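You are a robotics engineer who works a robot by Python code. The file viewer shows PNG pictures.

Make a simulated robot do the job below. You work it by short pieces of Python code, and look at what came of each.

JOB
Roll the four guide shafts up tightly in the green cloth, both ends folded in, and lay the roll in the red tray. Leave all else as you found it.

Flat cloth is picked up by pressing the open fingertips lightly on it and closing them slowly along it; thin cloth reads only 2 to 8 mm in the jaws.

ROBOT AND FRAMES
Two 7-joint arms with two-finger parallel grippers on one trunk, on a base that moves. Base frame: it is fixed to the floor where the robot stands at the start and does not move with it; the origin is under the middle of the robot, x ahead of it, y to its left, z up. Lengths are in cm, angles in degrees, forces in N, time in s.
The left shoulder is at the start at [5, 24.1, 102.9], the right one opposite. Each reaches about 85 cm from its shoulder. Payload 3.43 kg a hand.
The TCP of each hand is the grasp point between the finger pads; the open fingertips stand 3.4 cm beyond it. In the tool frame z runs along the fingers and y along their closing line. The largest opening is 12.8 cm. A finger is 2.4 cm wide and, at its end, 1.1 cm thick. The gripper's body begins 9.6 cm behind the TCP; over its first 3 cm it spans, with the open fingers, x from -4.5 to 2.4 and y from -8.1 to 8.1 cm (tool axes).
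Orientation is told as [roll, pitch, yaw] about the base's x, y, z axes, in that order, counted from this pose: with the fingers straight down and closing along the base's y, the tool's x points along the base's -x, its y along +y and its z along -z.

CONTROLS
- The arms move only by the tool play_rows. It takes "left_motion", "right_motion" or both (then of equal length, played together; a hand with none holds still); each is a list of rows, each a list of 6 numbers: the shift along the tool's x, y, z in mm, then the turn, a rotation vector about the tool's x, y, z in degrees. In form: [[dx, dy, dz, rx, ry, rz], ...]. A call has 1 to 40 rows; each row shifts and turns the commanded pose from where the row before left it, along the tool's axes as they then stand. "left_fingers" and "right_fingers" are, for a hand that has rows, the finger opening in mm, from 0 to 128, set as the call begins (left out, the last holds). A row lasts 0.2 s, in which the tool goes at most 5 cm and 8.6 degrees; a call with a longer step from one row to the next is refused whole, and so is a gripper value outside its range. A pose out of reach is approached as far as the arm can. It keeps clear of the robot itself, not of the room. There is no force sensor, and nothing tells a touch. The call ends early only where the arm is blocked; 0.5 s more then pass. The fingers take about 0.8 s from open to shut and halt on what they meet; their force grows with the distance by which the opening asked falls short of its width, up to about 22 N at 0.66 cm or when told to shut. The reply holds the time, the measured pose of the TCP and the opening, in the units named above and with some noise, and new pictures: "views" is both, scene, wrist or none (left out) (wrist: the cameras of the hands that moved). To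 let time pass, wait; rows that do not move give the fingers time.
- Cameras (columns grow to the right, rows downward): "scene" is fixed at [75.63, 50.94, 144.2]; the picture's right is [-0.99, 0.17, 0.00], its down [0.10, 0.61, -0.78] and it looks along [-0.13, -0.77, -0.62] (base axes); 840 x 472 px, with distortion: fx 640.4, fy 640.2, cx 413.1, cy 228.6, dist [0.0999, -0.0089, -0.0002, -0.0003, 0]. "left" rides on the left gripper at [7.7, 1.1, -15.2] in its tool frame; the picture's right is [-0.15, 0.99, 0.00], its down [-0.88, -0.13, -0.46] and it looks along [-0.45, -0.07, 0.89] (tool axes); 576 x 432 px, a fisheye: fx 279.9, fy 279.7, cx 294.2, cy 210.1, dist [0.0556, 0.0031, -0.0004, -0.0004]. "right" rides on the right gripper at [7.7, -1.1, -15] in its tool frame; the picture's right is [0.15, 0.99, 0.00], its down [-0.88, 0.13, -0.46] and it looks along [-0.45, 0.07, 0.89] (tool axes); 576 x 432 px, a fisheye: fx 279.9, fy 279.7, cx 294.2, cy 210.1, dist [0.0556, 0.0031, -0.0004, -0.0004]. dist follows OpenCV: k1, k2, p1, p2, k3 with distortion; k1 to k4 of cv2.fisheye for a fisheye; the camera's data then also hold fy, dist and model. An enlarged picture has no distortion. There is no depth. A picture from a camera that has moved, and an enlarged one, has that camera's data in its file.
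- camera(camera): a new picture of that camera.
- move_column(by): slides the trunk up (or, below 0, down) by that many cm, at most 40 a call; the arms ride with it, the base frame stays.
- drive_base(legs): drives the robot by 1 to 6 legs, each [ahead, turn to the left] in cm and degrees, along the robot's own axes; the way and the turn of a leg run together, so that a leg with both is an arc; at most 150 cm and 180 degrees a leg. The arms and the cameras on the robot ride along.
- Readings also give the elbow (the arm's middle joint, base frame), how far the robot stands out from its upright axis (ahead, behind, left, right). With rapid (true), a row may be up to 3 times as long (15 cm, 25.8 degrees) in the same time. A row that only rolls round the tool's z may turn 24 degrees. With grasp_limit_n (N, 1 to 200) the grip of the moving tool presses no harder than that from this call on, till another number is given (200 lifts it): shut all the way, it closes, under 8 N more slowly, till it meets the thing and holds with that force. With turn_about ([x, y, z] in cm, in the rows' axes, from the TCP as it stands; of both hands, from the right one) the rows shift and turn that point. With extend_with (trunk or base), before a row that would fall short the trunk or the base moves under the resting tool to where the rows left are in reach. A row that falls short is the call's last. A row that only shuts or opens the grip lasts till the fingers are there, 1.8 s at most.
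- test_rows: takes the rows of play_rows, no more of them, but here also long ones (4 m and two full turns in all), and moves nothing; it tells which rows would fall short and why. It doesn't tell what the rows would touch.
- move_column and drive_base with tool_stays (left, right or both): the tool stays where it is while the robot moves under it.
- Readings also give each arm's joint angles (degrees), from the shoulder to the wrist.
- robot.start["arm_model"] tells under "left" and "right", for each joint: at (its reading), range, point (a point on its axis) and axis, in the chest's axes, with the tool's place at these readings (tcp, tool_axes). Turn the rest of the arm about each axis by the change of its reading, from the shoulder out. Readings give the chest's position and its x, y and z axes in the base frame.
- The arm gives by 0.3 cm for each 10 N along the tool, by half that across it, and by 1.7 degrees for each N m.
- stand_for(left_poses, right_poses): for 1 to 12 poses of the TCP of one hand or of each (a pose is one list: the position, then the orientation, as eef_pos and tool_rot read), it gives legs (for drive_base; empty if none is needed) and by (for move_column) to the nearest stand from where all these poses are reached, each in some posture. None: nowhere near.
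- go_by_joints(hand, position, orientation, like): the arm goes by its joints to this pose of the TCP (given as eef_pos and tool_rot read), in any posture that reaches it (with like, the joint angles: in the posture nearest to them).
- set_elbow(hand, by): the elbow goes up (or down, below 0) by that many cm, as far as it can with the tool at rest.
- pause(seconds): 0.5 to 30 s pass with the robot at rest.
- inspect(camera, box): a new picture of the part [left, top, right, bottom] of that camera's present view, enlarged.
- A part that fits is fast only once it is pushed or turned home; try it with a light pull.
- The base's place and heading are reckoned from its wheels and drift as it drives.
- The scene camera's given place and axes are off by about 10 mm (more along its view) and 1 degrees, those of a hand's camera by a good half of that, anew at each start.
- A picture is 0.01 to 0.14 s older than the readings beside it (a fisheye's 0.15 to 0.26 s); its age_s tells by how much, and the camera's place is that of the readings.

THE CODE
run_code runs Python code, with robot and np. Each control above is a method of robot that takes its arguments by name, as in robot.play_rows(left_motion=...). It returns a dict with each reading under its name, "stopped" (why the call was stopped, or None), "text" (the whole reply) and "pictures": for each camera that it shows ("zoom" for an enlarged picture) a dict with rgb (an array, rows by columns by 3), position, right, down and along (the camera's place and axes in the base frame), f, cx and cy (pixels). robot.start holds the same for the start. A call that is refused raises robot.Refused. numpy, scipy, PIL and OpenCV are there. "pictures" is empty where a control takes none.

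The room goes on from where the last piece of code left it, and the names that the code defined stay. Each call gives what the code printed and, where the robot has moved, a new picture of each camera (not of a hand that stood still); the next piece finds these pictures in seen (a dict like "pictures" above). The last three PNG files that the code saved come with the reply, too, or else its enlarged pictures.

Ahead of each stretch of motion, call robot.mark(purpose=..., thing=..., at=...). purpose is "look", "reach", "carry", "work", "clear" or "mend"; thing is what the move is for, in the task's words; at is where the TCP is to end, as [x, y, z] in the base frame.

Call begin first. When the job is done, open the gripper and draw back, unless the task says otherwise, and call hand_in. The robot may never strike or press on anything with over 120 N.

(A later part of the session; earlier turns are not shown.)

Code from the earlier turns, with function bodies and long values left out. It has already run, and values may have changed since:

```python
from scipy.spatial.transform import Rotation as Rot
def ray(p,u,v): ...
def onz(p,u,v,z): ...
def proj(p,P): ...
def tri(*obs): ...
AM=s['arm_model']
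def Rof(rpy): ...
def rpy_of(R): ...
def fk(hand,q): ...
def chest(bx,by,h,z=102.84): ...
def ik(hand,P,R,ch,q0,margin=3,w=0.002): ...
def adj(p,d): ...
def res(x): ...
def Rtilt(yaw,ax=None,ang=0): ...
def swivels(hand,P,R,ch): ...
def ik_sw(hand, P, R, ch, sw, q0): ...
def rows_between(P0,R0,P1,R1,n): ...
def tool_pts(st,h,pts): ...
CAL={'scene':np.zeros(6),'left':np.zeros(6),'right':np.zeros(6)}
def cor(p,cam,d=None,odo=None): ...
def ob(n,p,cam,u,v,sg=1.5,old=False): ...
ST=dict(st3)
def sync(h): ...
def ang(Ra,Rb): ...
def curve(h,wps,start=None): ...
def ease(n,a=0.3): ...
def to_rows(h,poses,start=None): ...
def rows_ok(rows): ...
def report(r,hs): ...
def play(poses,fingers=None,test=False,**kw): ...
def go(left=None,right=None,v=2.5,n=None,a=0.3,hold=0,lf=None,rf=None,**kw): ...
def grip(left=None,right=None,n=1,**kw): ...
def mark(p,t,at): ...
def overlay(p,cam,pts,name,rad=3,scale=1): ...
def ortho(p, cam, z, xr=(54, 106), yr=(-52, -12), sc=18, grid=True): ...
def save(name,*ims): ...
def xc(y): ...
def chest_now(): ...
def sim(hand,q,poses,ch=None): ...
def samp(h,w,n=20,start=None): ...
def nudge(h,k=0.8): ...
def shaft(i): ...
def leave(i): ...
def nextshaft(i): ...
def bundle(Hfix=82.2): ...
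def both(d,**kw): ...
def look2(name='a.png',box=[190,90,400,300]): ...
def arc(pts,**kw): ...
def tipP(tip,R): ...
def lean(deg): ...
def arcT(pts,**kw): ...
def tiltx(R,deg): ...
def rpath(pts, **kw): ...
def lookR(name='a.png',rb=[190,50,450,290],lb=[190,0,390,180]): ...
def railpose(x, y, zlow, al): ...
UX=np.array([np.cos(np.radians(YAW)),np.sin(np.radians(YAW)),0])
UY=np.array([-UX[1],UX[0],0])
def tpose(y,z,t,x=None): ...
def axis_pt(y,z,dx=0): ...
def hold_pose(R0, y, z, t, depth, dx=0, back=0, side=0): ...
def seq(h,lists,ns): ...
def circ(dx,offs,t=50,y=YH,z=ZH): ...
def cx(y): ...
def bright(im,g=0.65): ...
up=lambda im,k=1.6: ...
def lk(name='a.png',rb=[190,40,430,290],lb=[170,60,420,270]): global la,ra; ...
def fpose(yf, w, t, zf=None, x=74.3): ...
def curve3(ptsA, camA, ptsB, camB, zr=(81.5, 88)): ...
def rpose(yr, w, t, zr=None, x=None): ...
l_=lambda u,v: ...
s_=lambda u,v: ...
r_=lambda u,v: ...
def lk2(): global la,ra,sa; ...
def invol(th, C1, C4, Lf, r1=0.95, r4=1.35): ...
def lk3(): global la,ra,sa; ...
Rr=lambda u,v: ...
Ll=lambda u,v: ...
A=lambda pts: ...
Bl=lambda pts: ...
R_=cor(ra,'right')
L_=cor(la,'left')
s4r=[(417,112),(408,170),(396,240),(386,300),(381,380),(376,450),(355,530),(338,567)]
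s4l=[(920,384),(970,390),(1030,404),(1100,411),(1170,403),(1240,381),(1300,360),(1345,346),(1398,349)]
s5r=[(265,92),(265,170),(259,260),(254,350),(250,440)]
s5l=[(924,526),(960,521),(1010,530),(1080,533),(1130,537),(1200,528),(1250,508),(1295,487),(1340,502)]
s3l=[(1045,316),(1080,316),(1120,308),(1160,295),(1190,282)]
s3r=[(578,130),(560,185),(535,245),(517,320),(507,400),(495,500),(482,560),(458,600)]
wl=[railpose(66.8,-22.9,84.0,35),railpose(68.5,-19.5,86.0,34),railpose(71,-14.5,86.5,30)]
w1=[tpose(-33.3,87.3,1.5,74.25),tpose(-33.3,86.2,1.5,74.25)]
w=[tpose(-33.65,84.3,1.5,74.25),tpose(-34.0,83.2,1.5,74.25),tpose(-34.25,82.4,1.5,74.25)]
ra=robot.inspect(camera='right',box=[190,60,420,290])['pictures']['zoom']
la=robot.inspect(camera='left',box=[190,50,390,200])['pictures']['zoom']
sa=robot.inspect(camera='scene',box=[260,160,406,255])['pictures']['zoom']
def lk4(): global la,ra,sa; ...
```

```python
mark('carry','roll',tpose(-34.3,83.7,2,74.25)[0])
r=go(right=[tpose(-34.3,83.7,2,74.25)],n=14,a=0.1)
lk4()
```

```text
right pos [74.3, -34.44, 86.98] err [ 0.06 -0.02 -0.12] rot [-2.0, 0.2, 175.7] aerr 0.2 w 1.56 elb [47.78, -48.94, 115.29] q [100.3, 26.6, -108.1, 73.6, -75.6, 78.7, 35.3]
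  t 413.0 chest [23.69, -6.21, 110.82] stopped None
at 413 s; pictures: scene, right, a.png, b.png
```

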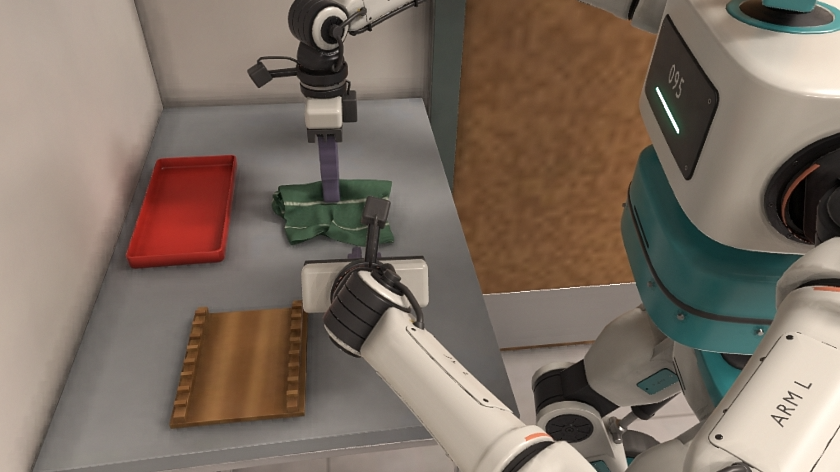

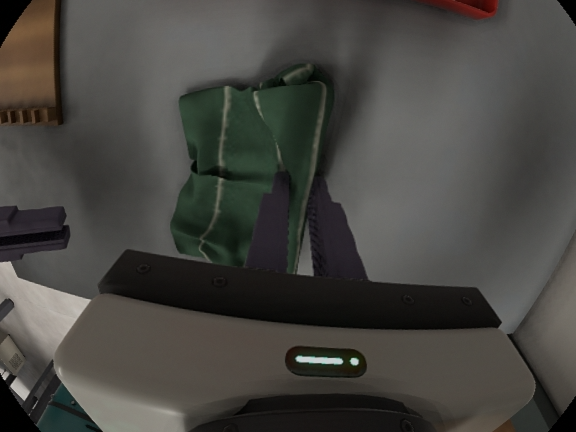

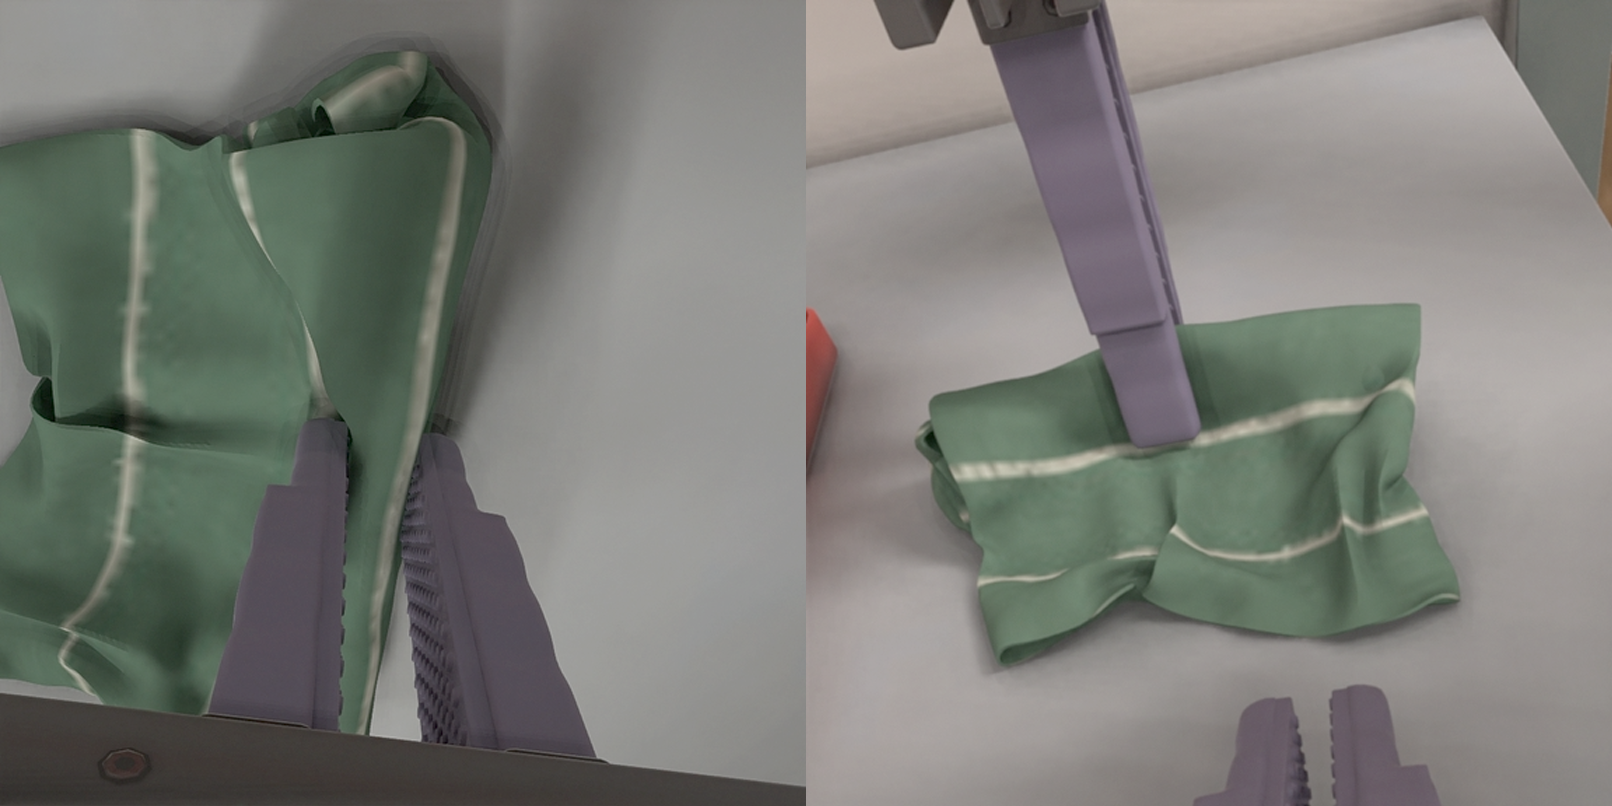

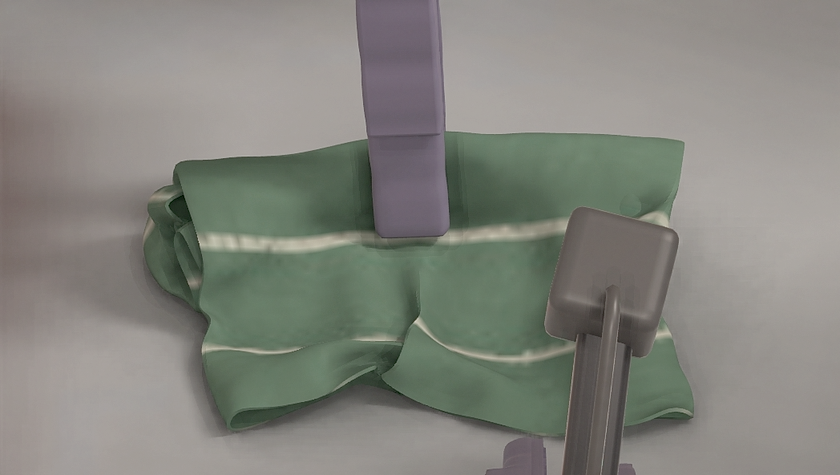

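```python
mark('carry','roll',tpose(-34.0,86.6,1,74.25)[0])
r=go(right=[tpose(-34.0,86.6,1,74.25)],n=14,a=0.15)
lk4()
```

```text
right pos [74.33, -34.1, 89.91] err [ 0.08 -0.04 -0.09] rot [-1.0, 0.0, 175.6] aerr 0.1 w 1.51 elb [47.98, -48.47, 116.93] q [103.0, 25.8, -107.1, 73.3, -74.6, 82.1, 36.0]
  t 416.1 chest [23.71, -6.22, 110.83] stopped None
at 416 s; pictures: scene, right, a.png, b.png
```

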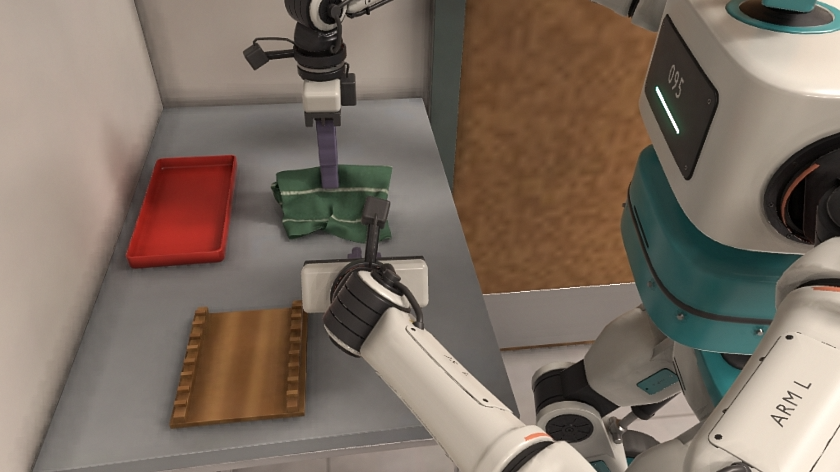

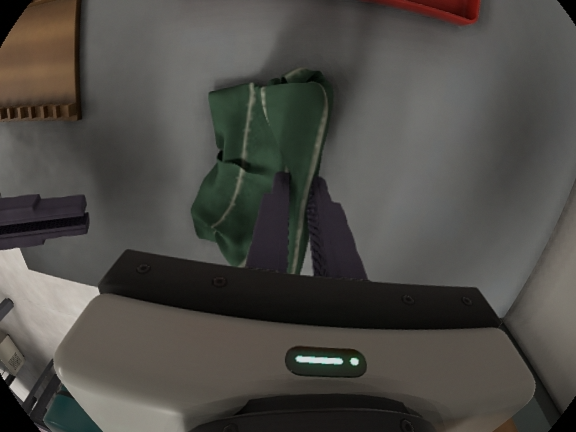

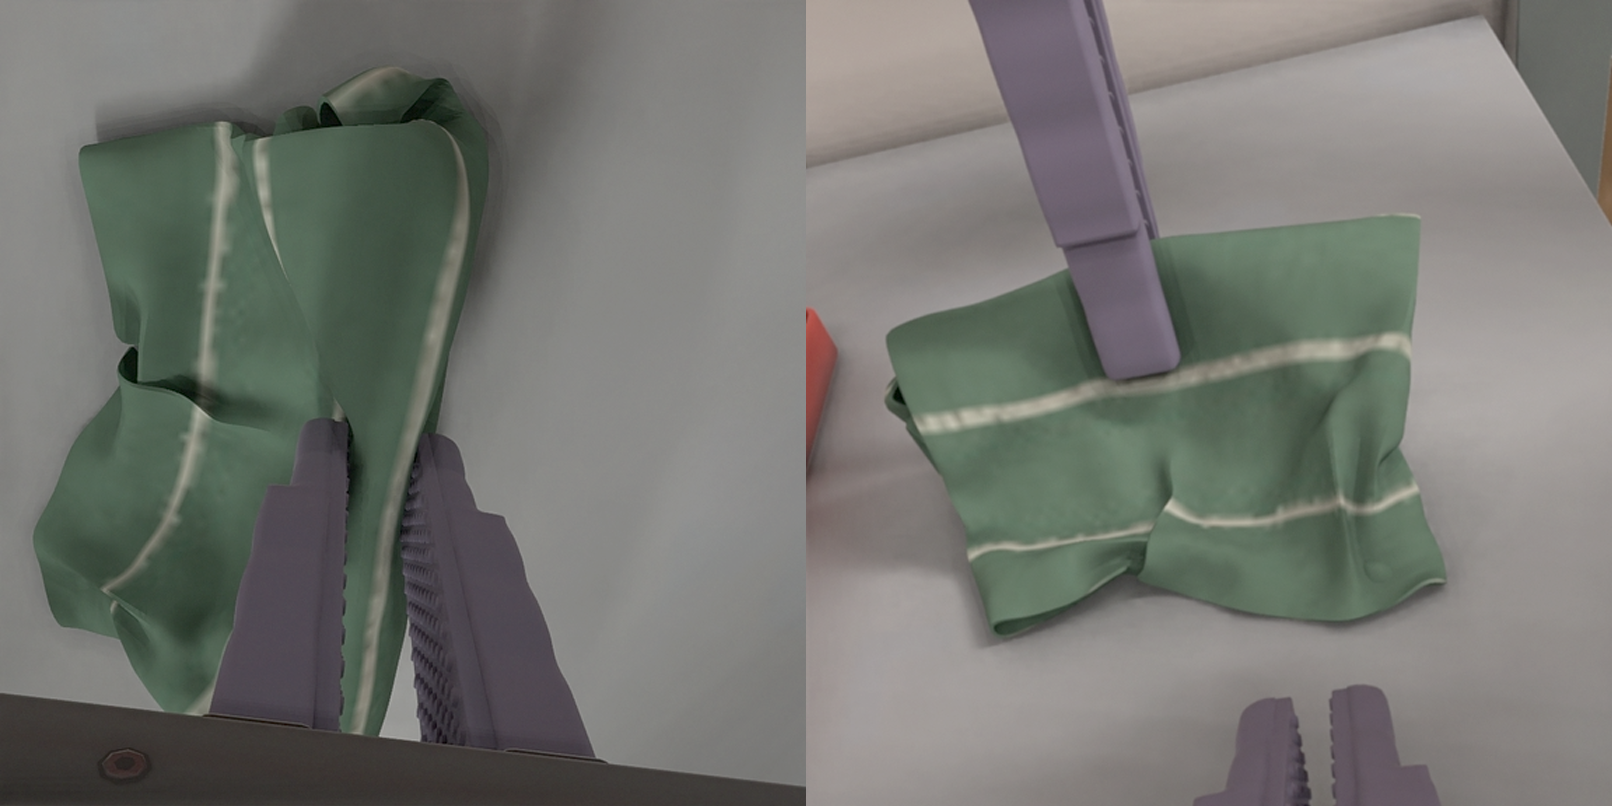

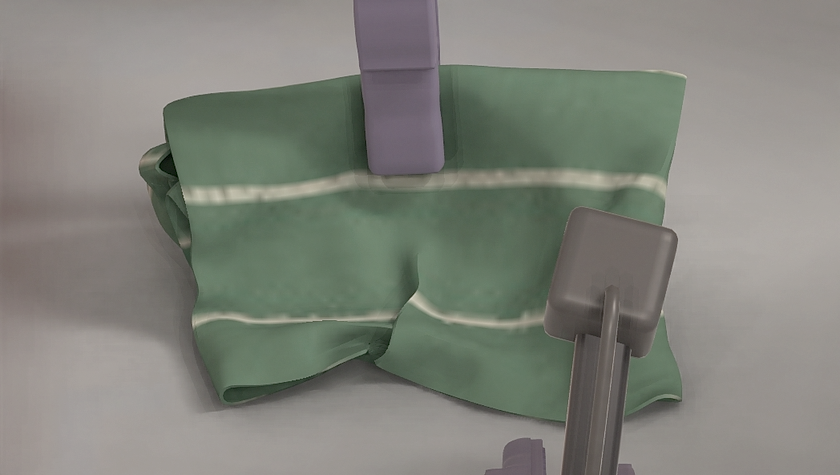

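```python
print(UX,UY,CAL)
sa=robot.inspect(camera='scene',box=[115,140,265,280])['pictures']['zoom']
la=robot.inspect(camera='left',box=[40,60,200,225])['pictures']['zoom']
save('a.png',up(bright(sa['rgb']),1.5),up(bright(la['rgb']),1.5))
print(sa['rgb'].shape,la['rgb'].shape)
```

```text
[ 1.   -0.07  0.  ] [0.07 1.   0.  ] {'scene': array([-1.6 , -0.13,  3.58,  0.1 ,  0.82, -1.56]), 'left': array([ 0.3 ,  0.18,  0.24,  0.34, -1.01,  0.34]), 'right': array([-0.47,  0.32, -1.44,  0.33,  0.56, -0.33])}
(475, 840, 3) (576, 576, 3)
at 416 s; pictures: none, as the robot has not moved
```

View /a.png

```text
The path /a.png does not exist. Please provide a valid path.
```

```python
import os; print(os.getcwd())
save('t1.png',up(bright(sa['rgb']),1.3),up(bright(la['rgb']),1.3))
```

```text
/workdir/runs/start0
at 416 s; pictures: t1.png
```

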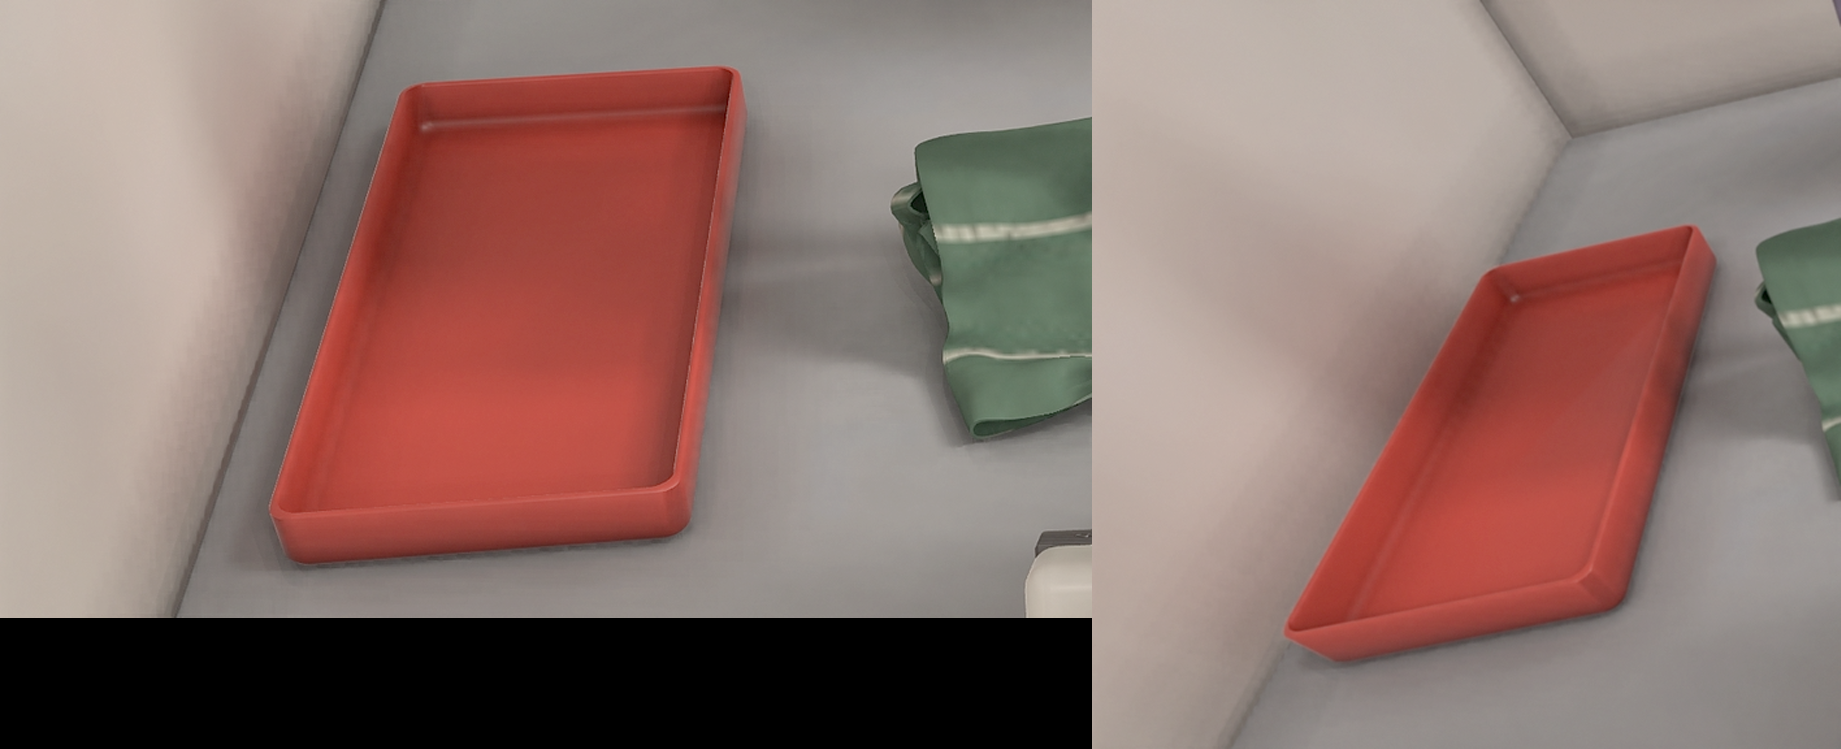

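```python
S_=cor(sa,'scene'); L_=cor(la,'left'); k=1.3
Ss=lambda u,v:(S_,u/k,v/k); Ll=lambda u,v:(L_,(u-1092)/k,v/k)
for nm,s,l in [('far -y',(406,88),(1487,271)),('near -y',(733,69),(1691,226)),('near +y',(676,486),(1590,573)),('far +y',(274,514),(1286,629))]:
    print(nm,tri(Ss(*s),Ll(*l)),onz(*Ss(*s),84.3),onz(*Ll(*l),84.3))
print('floor corner',tri(Ss(427,127),Ll(1514,299)))
def trp(x,y,z,ln,yaw=88.5):
    R0=Rof([0,0,yaw]); ax=np.array([-np.sin(np.radians(yaw-90)),np.cos(np.radians(yaw-90)),0])
    if yaw>95: ax=np.array([0,1.,0])
    R=Rot.from_rotvec(np.radians(ln)*ax).as_matrix()@R0
    return (tipP([x,y,z],R),R)
print(trp(90,-35,88,-30)[1][:,2])
path=[tpose(-34.0,89.5,0,74.5),trp(76,-34.2,92,-3,160),trp(80,-34.6,92.5,-8,118),trp(84.5,-34.8,91.5,-14,88.5),trp(89.8,-34.8,88.3,-20),trp(94,-34.8,86.0,-27),trp(98.3,-34.8,85.0,-32),trp(97.5,-34.8,84.6,-42),trp(95.8,-34.8,83.9,-55)]
q=ST['right_joint angles']
f,Lc=curve('right',path); ps=[f(t) for t in np.linspace(0,1,41)[1:]]
for i in range(0,40,4):
    q,E=sim('right',q,ps[i:i+4]); print(ps[i+3][0]+3.4*ps[i+3][1][:,2],np.round(q),E[-1])
print(AM['right']['range'])
t=robot.test_rows(right_motion=to_rows('right',ps)); print(t['text'])
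```

```text
far -y (array([100.84, -46.31,  84.89]), [0.42, 0.42]) [101.1  -46.51  84.3 ] [102.2  -48.74  84.3 ]
near -y (array([ 89.02, -45.37,  85.28]), [0.29, 0.29]) [ 89.33 -46.47  84.3 ] [ 90.11 -48.38  84.3 ]
near +y (array([ 90.07, -23.35,  83.75]), [0.3, 0.3]) [ 89.86 -22.22  84.3 ] [ 89.79 -23.21  84.3 ]
far +y (array([102.03, -23.44,  84.  ]), [0.41, 0.41]) [101.74 -22.43  84.3 ] [102.09 -23.72  84.3 ]
floor corner (array([100.34, -45.8 ,  83.46]), [0.41, 0.41])
[ 0.5  -0.01 -0.87]
[ 75.24 -34.08  91.29] [ 108.   24. -106.   71.  -73.   86.   44.] [ 47.77 -47.9  119.08]
[ 76.68 -34.27  92.17] [ 109.   24. -107.   69.  -73.   84.   57.] [ 47.84 -47.57 119.57]
[ 78.01 -34.41  92.39] [ 109.   23. -108.   67.  -72.   83.   71.] [ 48.03 -47.19 119.74]
[ 79.49 -34.56  92.49] [ 109.   22. -109.   65.  -72.   81.   85.] [ 48.39 -46.57 119.85]
[ 81.26 -34.67  92.38] [ 109.   21. -110.   63.  -73.   78.   99.] [ 48.69 -46.12 119.77]
[ 83.56 -34.78  91.78] [ 108.   19. -111.   60.  -74.   74.  112.] [ 49.31 -45.3  119.33]
[ 88.64 -34.8   89.03] [ 103.   14. -111.   50.  -76.   67.  113.] [ 51.16 -42.92 116.79]
[ 95.17 -34.8   85.69] [  95.    7. -111.   35.  -79.   55.  108.] [ 52.95 -39.46 112.74]
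[ 97.73 -34.8   84.68] [  95.   11. -117.   47.  -88.   38.  122.] [ 52.18 -41.8  112.59]
[ 95.8 -34.8  83.9] [  88.   24. -109.   71. -141.   34.  163.] [ 48.93 -48.12 109.29]
[[-66.0, 170.0], [-23.0, 147.0], [-147.0, 147.0], [2.0, 144.0], [-164.0, 164.0], [-115.0, 115.0], [-172.0, 172.0]]
every row is in reach
at 416 s; pictures: scene
```

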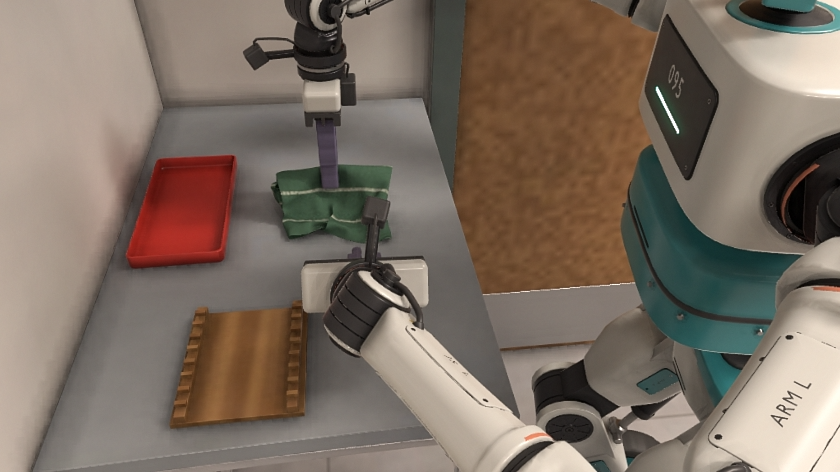

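```python
path=[tpose(-33.8,89.5,0,74.5),trp(75.8,-34.0,92.2,-3,162),trp(79.5,-34.5,92.8,-8,120),trp(84.5,-34.7,92.0,-14,88.6)]
mark('carry','roll',path[-1][0])
r=go(right=path,n=26,a=0.25)
def lk5(rb=[190,60,420,290],lb=[90,20,290,190],sb=[125,125,295,260]):
    global ra,la,sa
    ra=robot.inspect(camera='right',box=rb)['pictures']['zoom']; la=robot.inspect(camera='left',box=lb)['pictures']['zoom']
    sa=robot.inspect(camera='scene',box=sb)['pictures']['zoom']
    save('a.png',up(bright(ra['rgb']),1.4),up(bright(la['rgb']),1.4)); save('b.png',up(bright(sa['rgb']),1.4))
lk5()
```

```text
right pos [83.82, -34.73, 95.15] err [ 0.14 -0.05 -0.15] rot [-13.9, 0.0, 88.9] aerr 0.3 w 1.51 elb [49.64, -44.61, 119.25] q [107.4, 17.2, -110.9, 56.7, -73.5, 73.9, 115.0]
  t 421.7 chest [23.65, -6.23, 110.89] stopped None
at 422 s; pictures: scene, right, a.png, b.png
```

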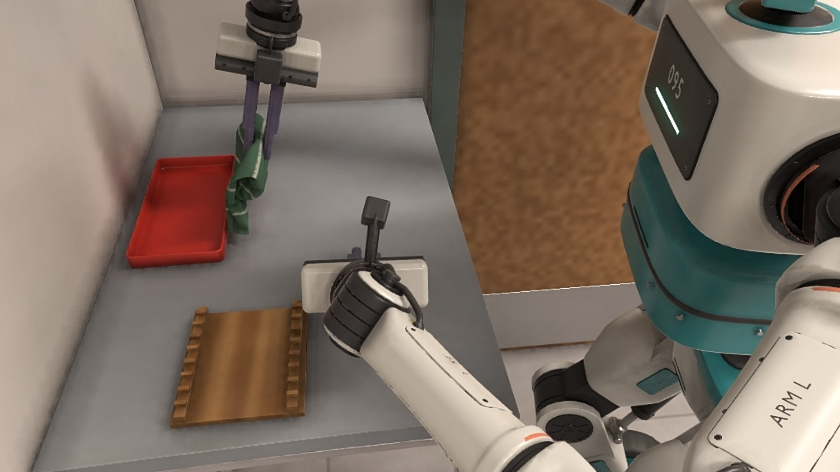

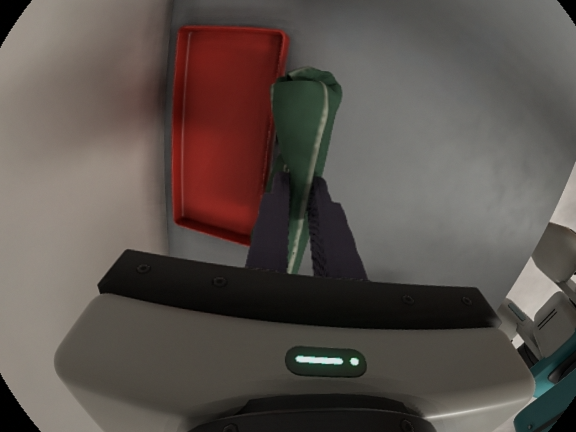

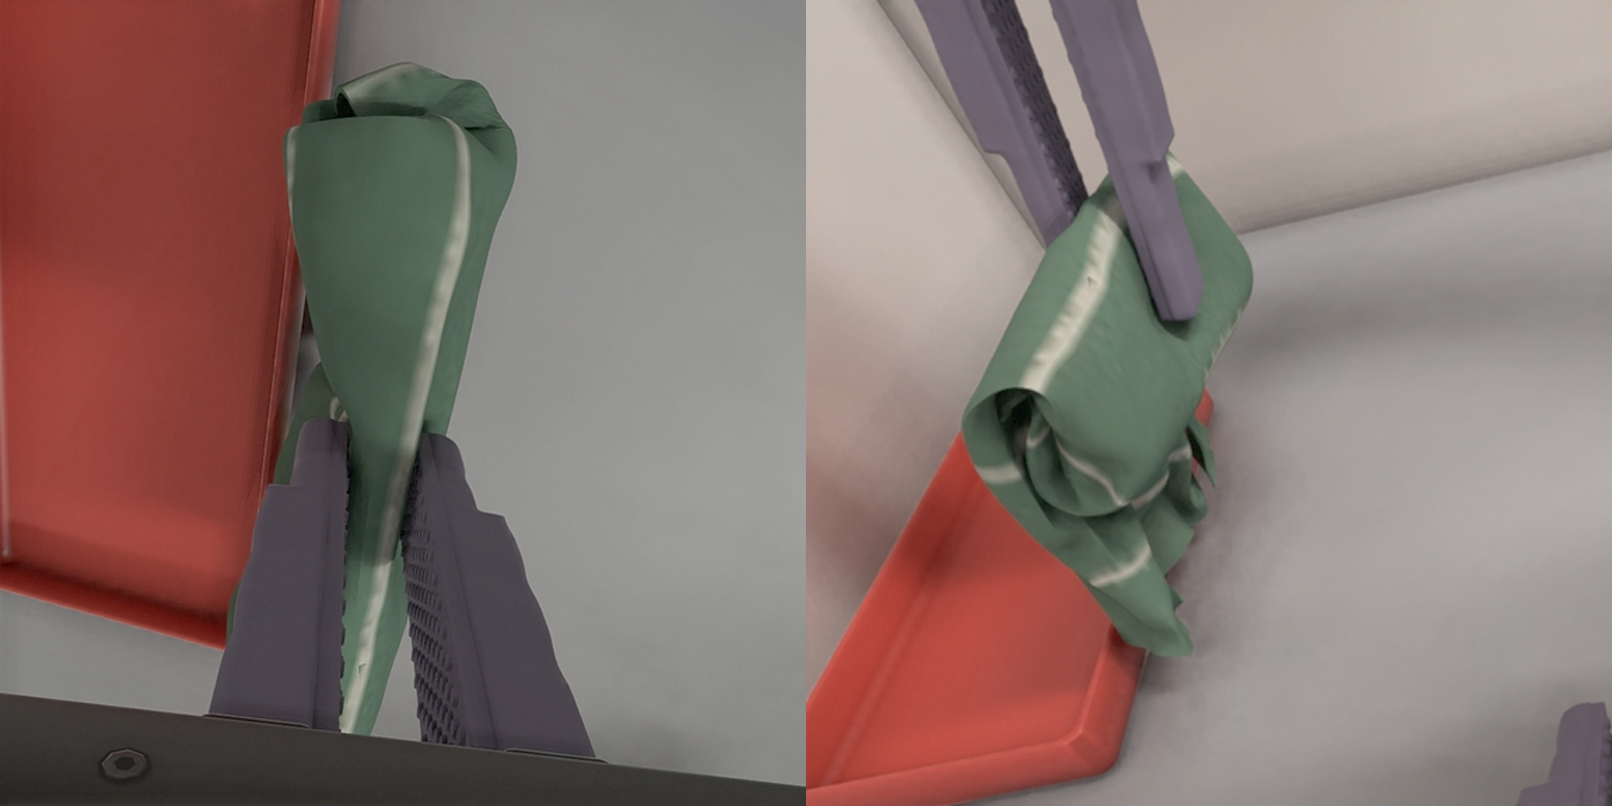

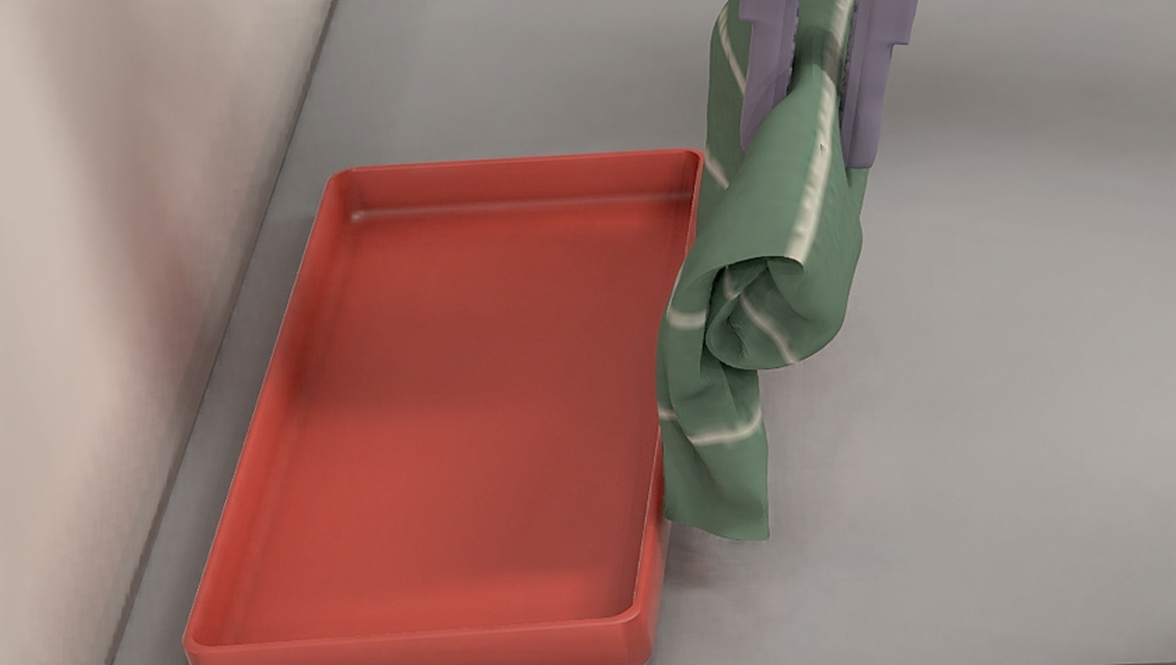

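```python
S_=cor(sa,'scene'); L_=cor(la,'left'); R_=cor(ra,'right'); k=1.4
Ss=lambda u,v:(S_,u/k,v/k); Ll=lambda u,v:(L_,(u-806)/k,v/k); Rr=lambda u,v:(R_,u/k,v/k)
def ony(p,u,v,y):
    o,d=ray(p,u,v); return o+d*(y-o[1])/d[1]
print('s3 end',tri(Ss(795,262),Ll(1037,389)))
print('s2 end bottom',tri(Ss(792,362),Ll(1122,501)))
print('s4 end',tri(Ss(700,321),Ll(1012,474)))
print('s5',tri(Ss(695,442),Ll(1093,582)))
print('tail corner',tri(Ss(768,539),Ll(1191,651)))
print('tail corner2',tri(Ss(668,520),Ll(1125,640)))
P,R=np.array(ST['right_eef_pos']),Rof(ST['right_tool_rot']); tip=P+3.4*R[:,2]; print('tip',tip)
for s in (-1,1):
  for t in (-1,1):
    c=tip+s*(0.755+0.55)*R[:,1]+t*1.2*R[:,0]; print(c,proj(L_,c)[0]*k+[806,0],proj(S_,c)[0]*k)
print('bottom outline +y end',[ony(*Ll(*p),-26.2) for p in [(1030,470),(1050,505),(1085,517),(1125,505),(1165,470)]])
print('front side',[ony(*Ll(*p),-42.5) for p in [(1180,165),(1245,250),(1252,290),(1240,320)]])
print('s2 mid',[ (y,ony(*Ll(1208,370),y)) for y in (-33,-35,-37)])
print('far end top',tri(Rr(452,120),Ll(1171,155)))
```

```text
s3 end (array([ 84.39, -25.51,  93.83]), [0.3, 0.3])
s2 end bottom (array([ 85.02, -26.56,  89.84]), [0.31, 0.31])
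s4 end (array([ 87.3 , -26.46,  91.45]), [0.27, 0.27])
s5 (array([ 88.12, -27.03,  87.  ]), [0.34, 0.34])
tail corner (array([ 86.54, -26.55,  83.66]), [0.33, 0.33])
tail corner2 (array([ 89.44, -27.93,  83.65]), [0.39, 0.39])
tip [ 84.64 -34.75  91.85]
[ 85.93 -33.57  92.16] [1094.74  331.61] [759.13 149.23]
[ 85.88 -35.97  92.16] [1111.18  298.3 ] [763.61 106.35]
[ 83.39 -33.52  91.54] [1177.56  334.48] [850.15 163.03]
[ 83.35 -35.92  91.54] [1189.95  301.47] [852.82 120.2 ]
bottom outline +y end [array([ 86.39, -26.2 ,  91.86]), array([ 86.65, -26.2 ,  90.74]), array([ 85.98, -26.2 ,  90.14]), array([ 84.63, -26.2 ,  90.23]), array([ 82.85, -26.2 ,  90.99])]
front side [array([ 83.55, -42.5 ,  93.6 ]), array([ 82.69, -42.5 ,  90.52]), array([ 83.18, -42.5 ,  89.09]), array([ 84.28, -42.5 ,  88.1 ])]
s2 mid [(-33, array([ 82.87, -33.  ,  90.47])), (-35, array([ 83.69, -35.  ,  89.62])), (-37, array([ 84.51, -37.  ,  88.78]))]
far end top (array([ 83.77, -42.8 ,  93.87]), [0.01, 0.01])
at 422 s; pictures: none, as the robot has not moved
```

```python
path=[trp(86.4,-34.7,91.1,-16,88.6),trp(88.2,-34.7,89.4,-18,88.6),trp(89.9,-34.7,88.1,-20,88.6),trp(92,-34.7,87.4,-23,88.6),trp(94.3,-34.7,86.3,-26,88.6)]
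mark('carry','roll',path[-1][0])
r=go(right=path,n=18,a=0.2)
lk5(lb=[60,50,240,215],sb=[120,140,280,275])
```

```text
right pos [92.74, -34.77, 89.34] err [-0.07 -0.11 -0.02] rot [-26.1, 0.3, 88.4] aerr 0.4 w 1.51 elb [52.72, -39.42, 113.28] q [95.6, 6.5, -110.4, 34.7, -78.3, 58.5, 107.2]
  t 426.9 chest [23.65, -6.23, 110.89] stopped None
at 427 s; pictures: scene, right, a.png, b.png
```

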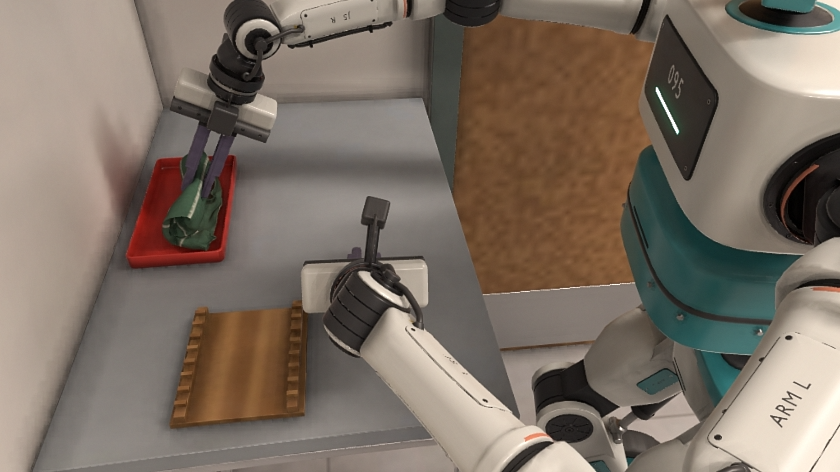

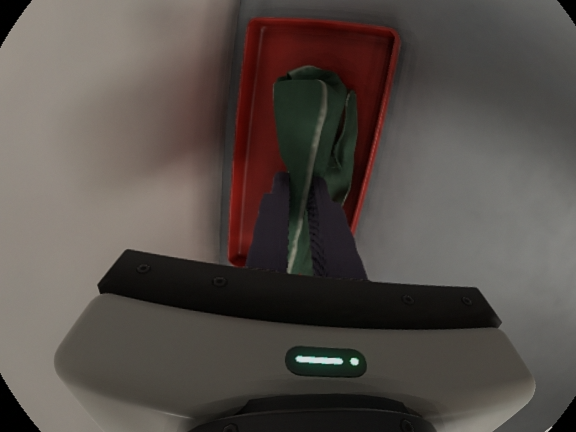

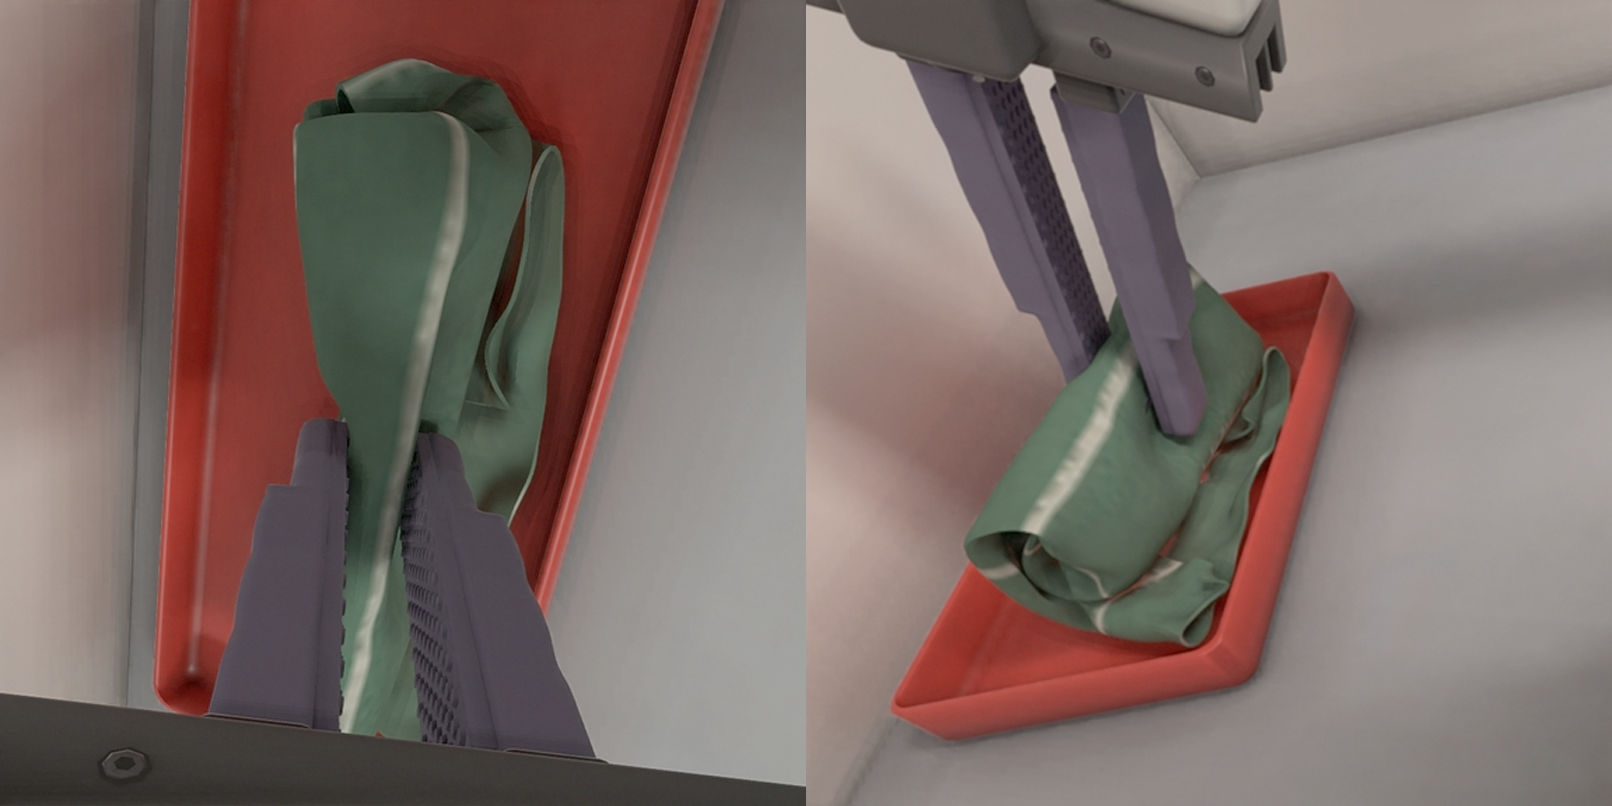

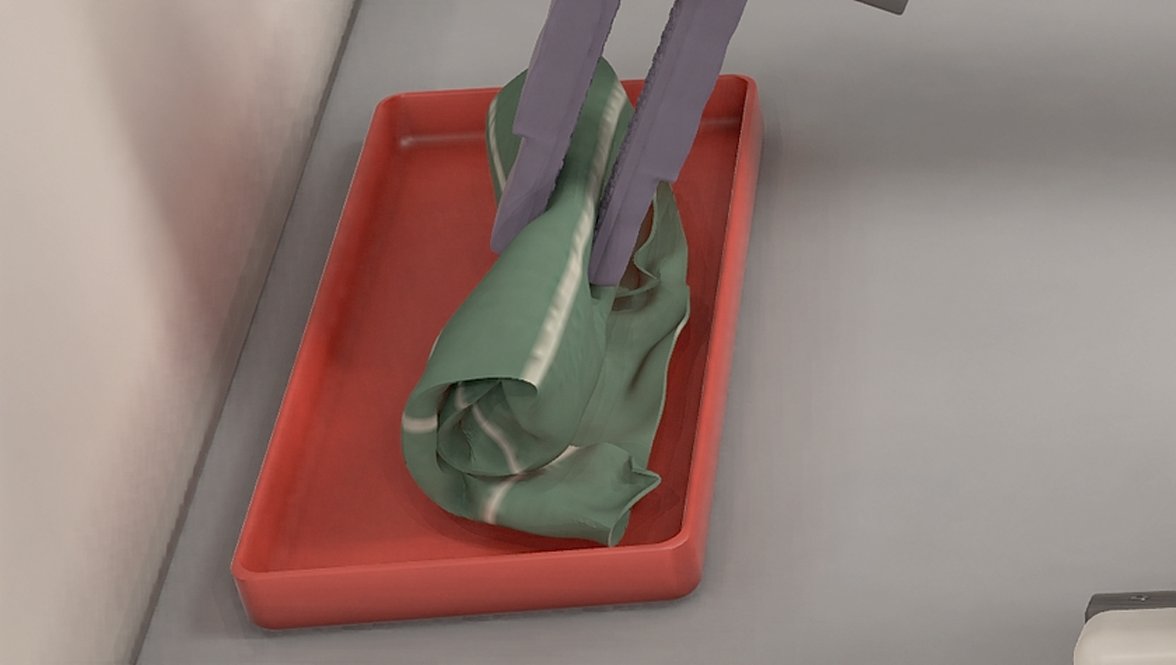

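```python
def cams():
    global S_,L_,R_
    S_=cor(sa,'scene'); L_=cor(la,'left'); R_=cor(ra,'right')
cams()
P,R=np.array(ST['right_eef_pos']),Rof(ST['right_tool_rot']); tip=P+3.4*R[:,2]; print('tip',tip)
print('s3 end',tri(Ss(530,383),Ll(1030,532)))
print('s2 end bottom',tri(Ss(516,471),Ll(1106,597)))
print('s4 end',tri(Ss(433,424),Ll(1008,571)))
print('s5',tri(Ss(487,521),Ll(1102,632)))
print('tail corner',tri(Ss(612,545),Ll(1190,646)))
print('tail -y corner',tri(Rr(552,147),Ll(1273,348)),tri(Rr(552,147),Ss(663,181)))
print('floor corner',tri(Rr(191,670),Ll(968,693)))
print('rim corner far +y',tri(Rr(163,700),Ll(895,708)),tri(Rr(163,700),Ss(236,574)))
print('s3 far',tri(Rr(443,114),Ll(1192,268)))
print('s2 far',onz(*Rr(405,64),86))
```

```text
tip [ 94.23 -34.83  86.29]
s3 end (array([ 93.61, -25.34,  88.25]), [0.31, 0.31])
s2 end bottom (array([ 94.83, -26.47,  84.32]), [0.29, 0.29])
s4 end (array([ 96.7 , -26.39,  86.3 ]), [0.31, 0.31])
s5 (array([ 95.82, -25.93,  83.12]), [0.38, 0.38])
tail corner (array([ 92.33, -24.74,  82.73]), [0.29, 0.29])
tail -y corner (array([ 91.94, -42.52,  84.1 ]), [0.05, 0.05]) (array([ 92.11, -42.54,  82.97]), [0.06, 0.06])
floor corner (array([100.7 , -24.45,  83.53]), [0.23, 0.23])
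rim corner far +y (array([101.47, -23.28,  84.51]), [0.06, 0.06]) (array([101.85, -22.81,  83.96]), [0.04, 0.04])
s3 far (array([ 93.09, -42.8 ,  88.02]), [0.01, 0.01])
s2 far [ 94.87 -43.67  86.  ]
at 427 s; pictures: none, as the robot has not moved
```

```python
path=[trp(96.0,-34.65,85.8,-28,88.6),trp(97.5,-34.6,85.55,-31,88.6)]
mark('carry','roll',path[-1][0])
r=go(right=path,n=8,a=0.2)
lk5(lb=[50,70,200,215],sb=[120,140,280,275])
```

```text
right pos [95.84, -34.75, 88.44] err [ 0.09 -0.19 -0.02] rot [-30.9, -0.2, 88.6] aerr 0.2 w 1.51 elb [53.68, -36.01, 110.8] q [91.2, 0.3, -108.2, 21.1, -77.5, 54.2, 100.0]
  t 428.9 chest [23.64, -6.23, 110.9] stopped None
at 429 s; pictures: scene, right, a.png, b.png
```

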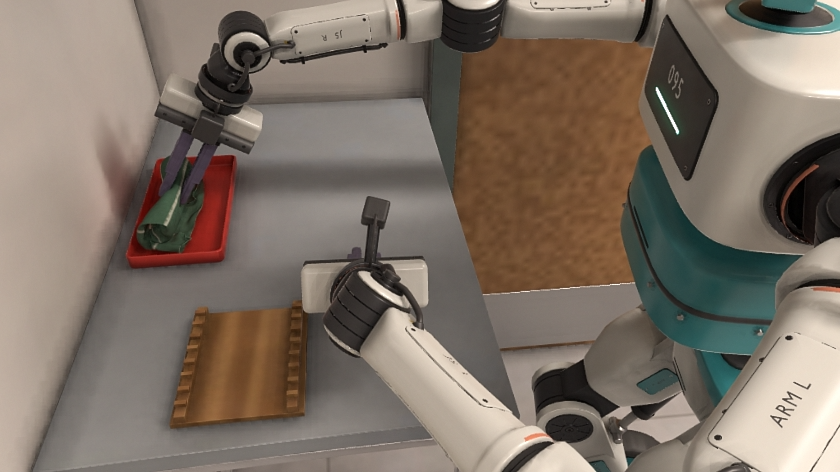

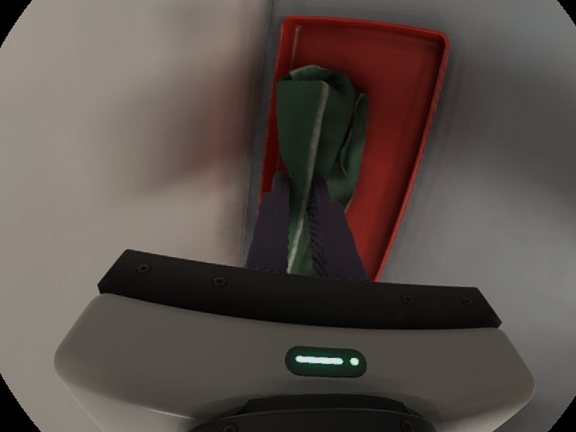

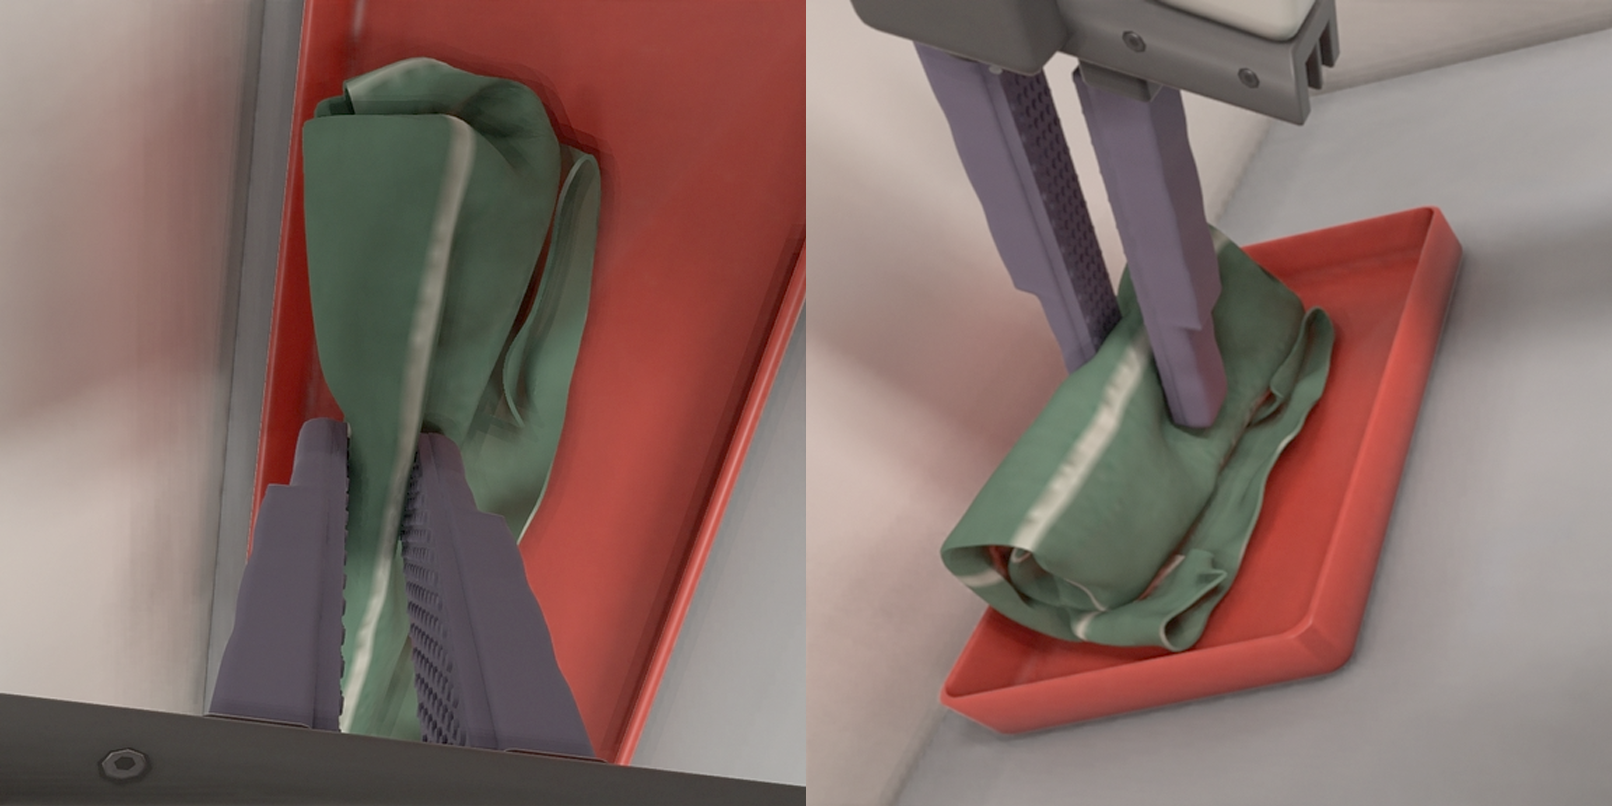

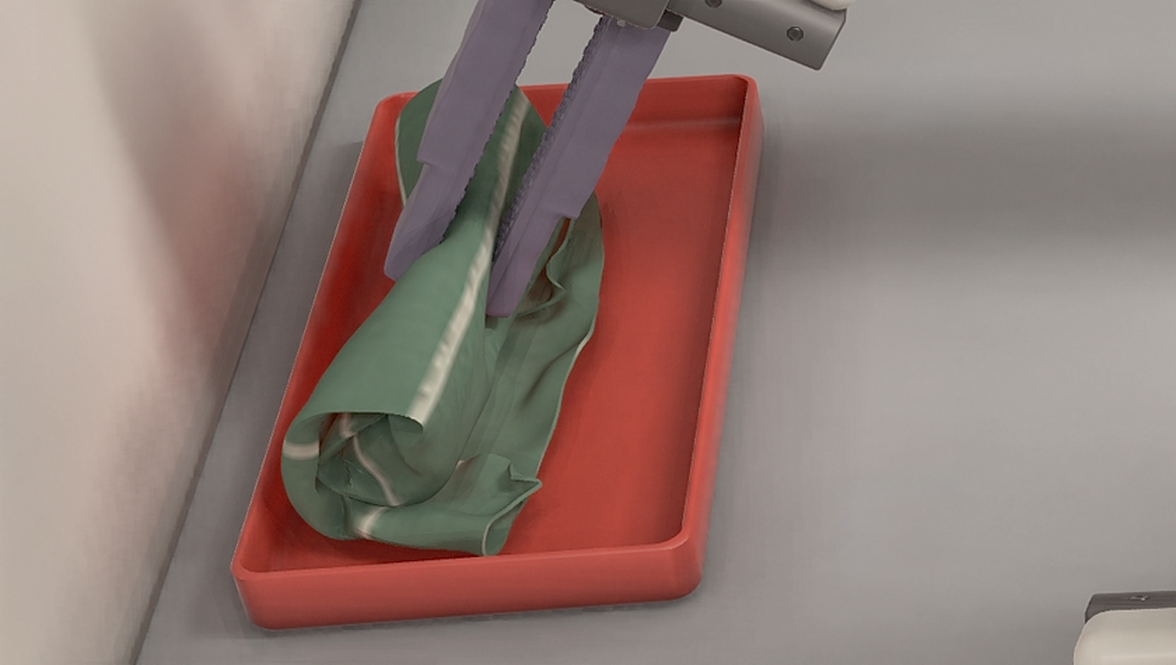

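```python
la=robot.inspect(camera='left',box=[68,128,160,200])['pictures']['zoom']
ra=robot.inspect(camera='right',box=[260,55,390,200])['pictures']['zoom']
sa=robot.inspect(camera='scene',box=[125,165,225,265])['pictures']['zoom']
save('a.png',up(bright(ra['rgb']),1.4),up(bright(la['rgb']),1.4)); save('b.png',up(bright(sa['rgb']),1.4))
```

```text
at 429 s; pictures: a.png, b.png
```

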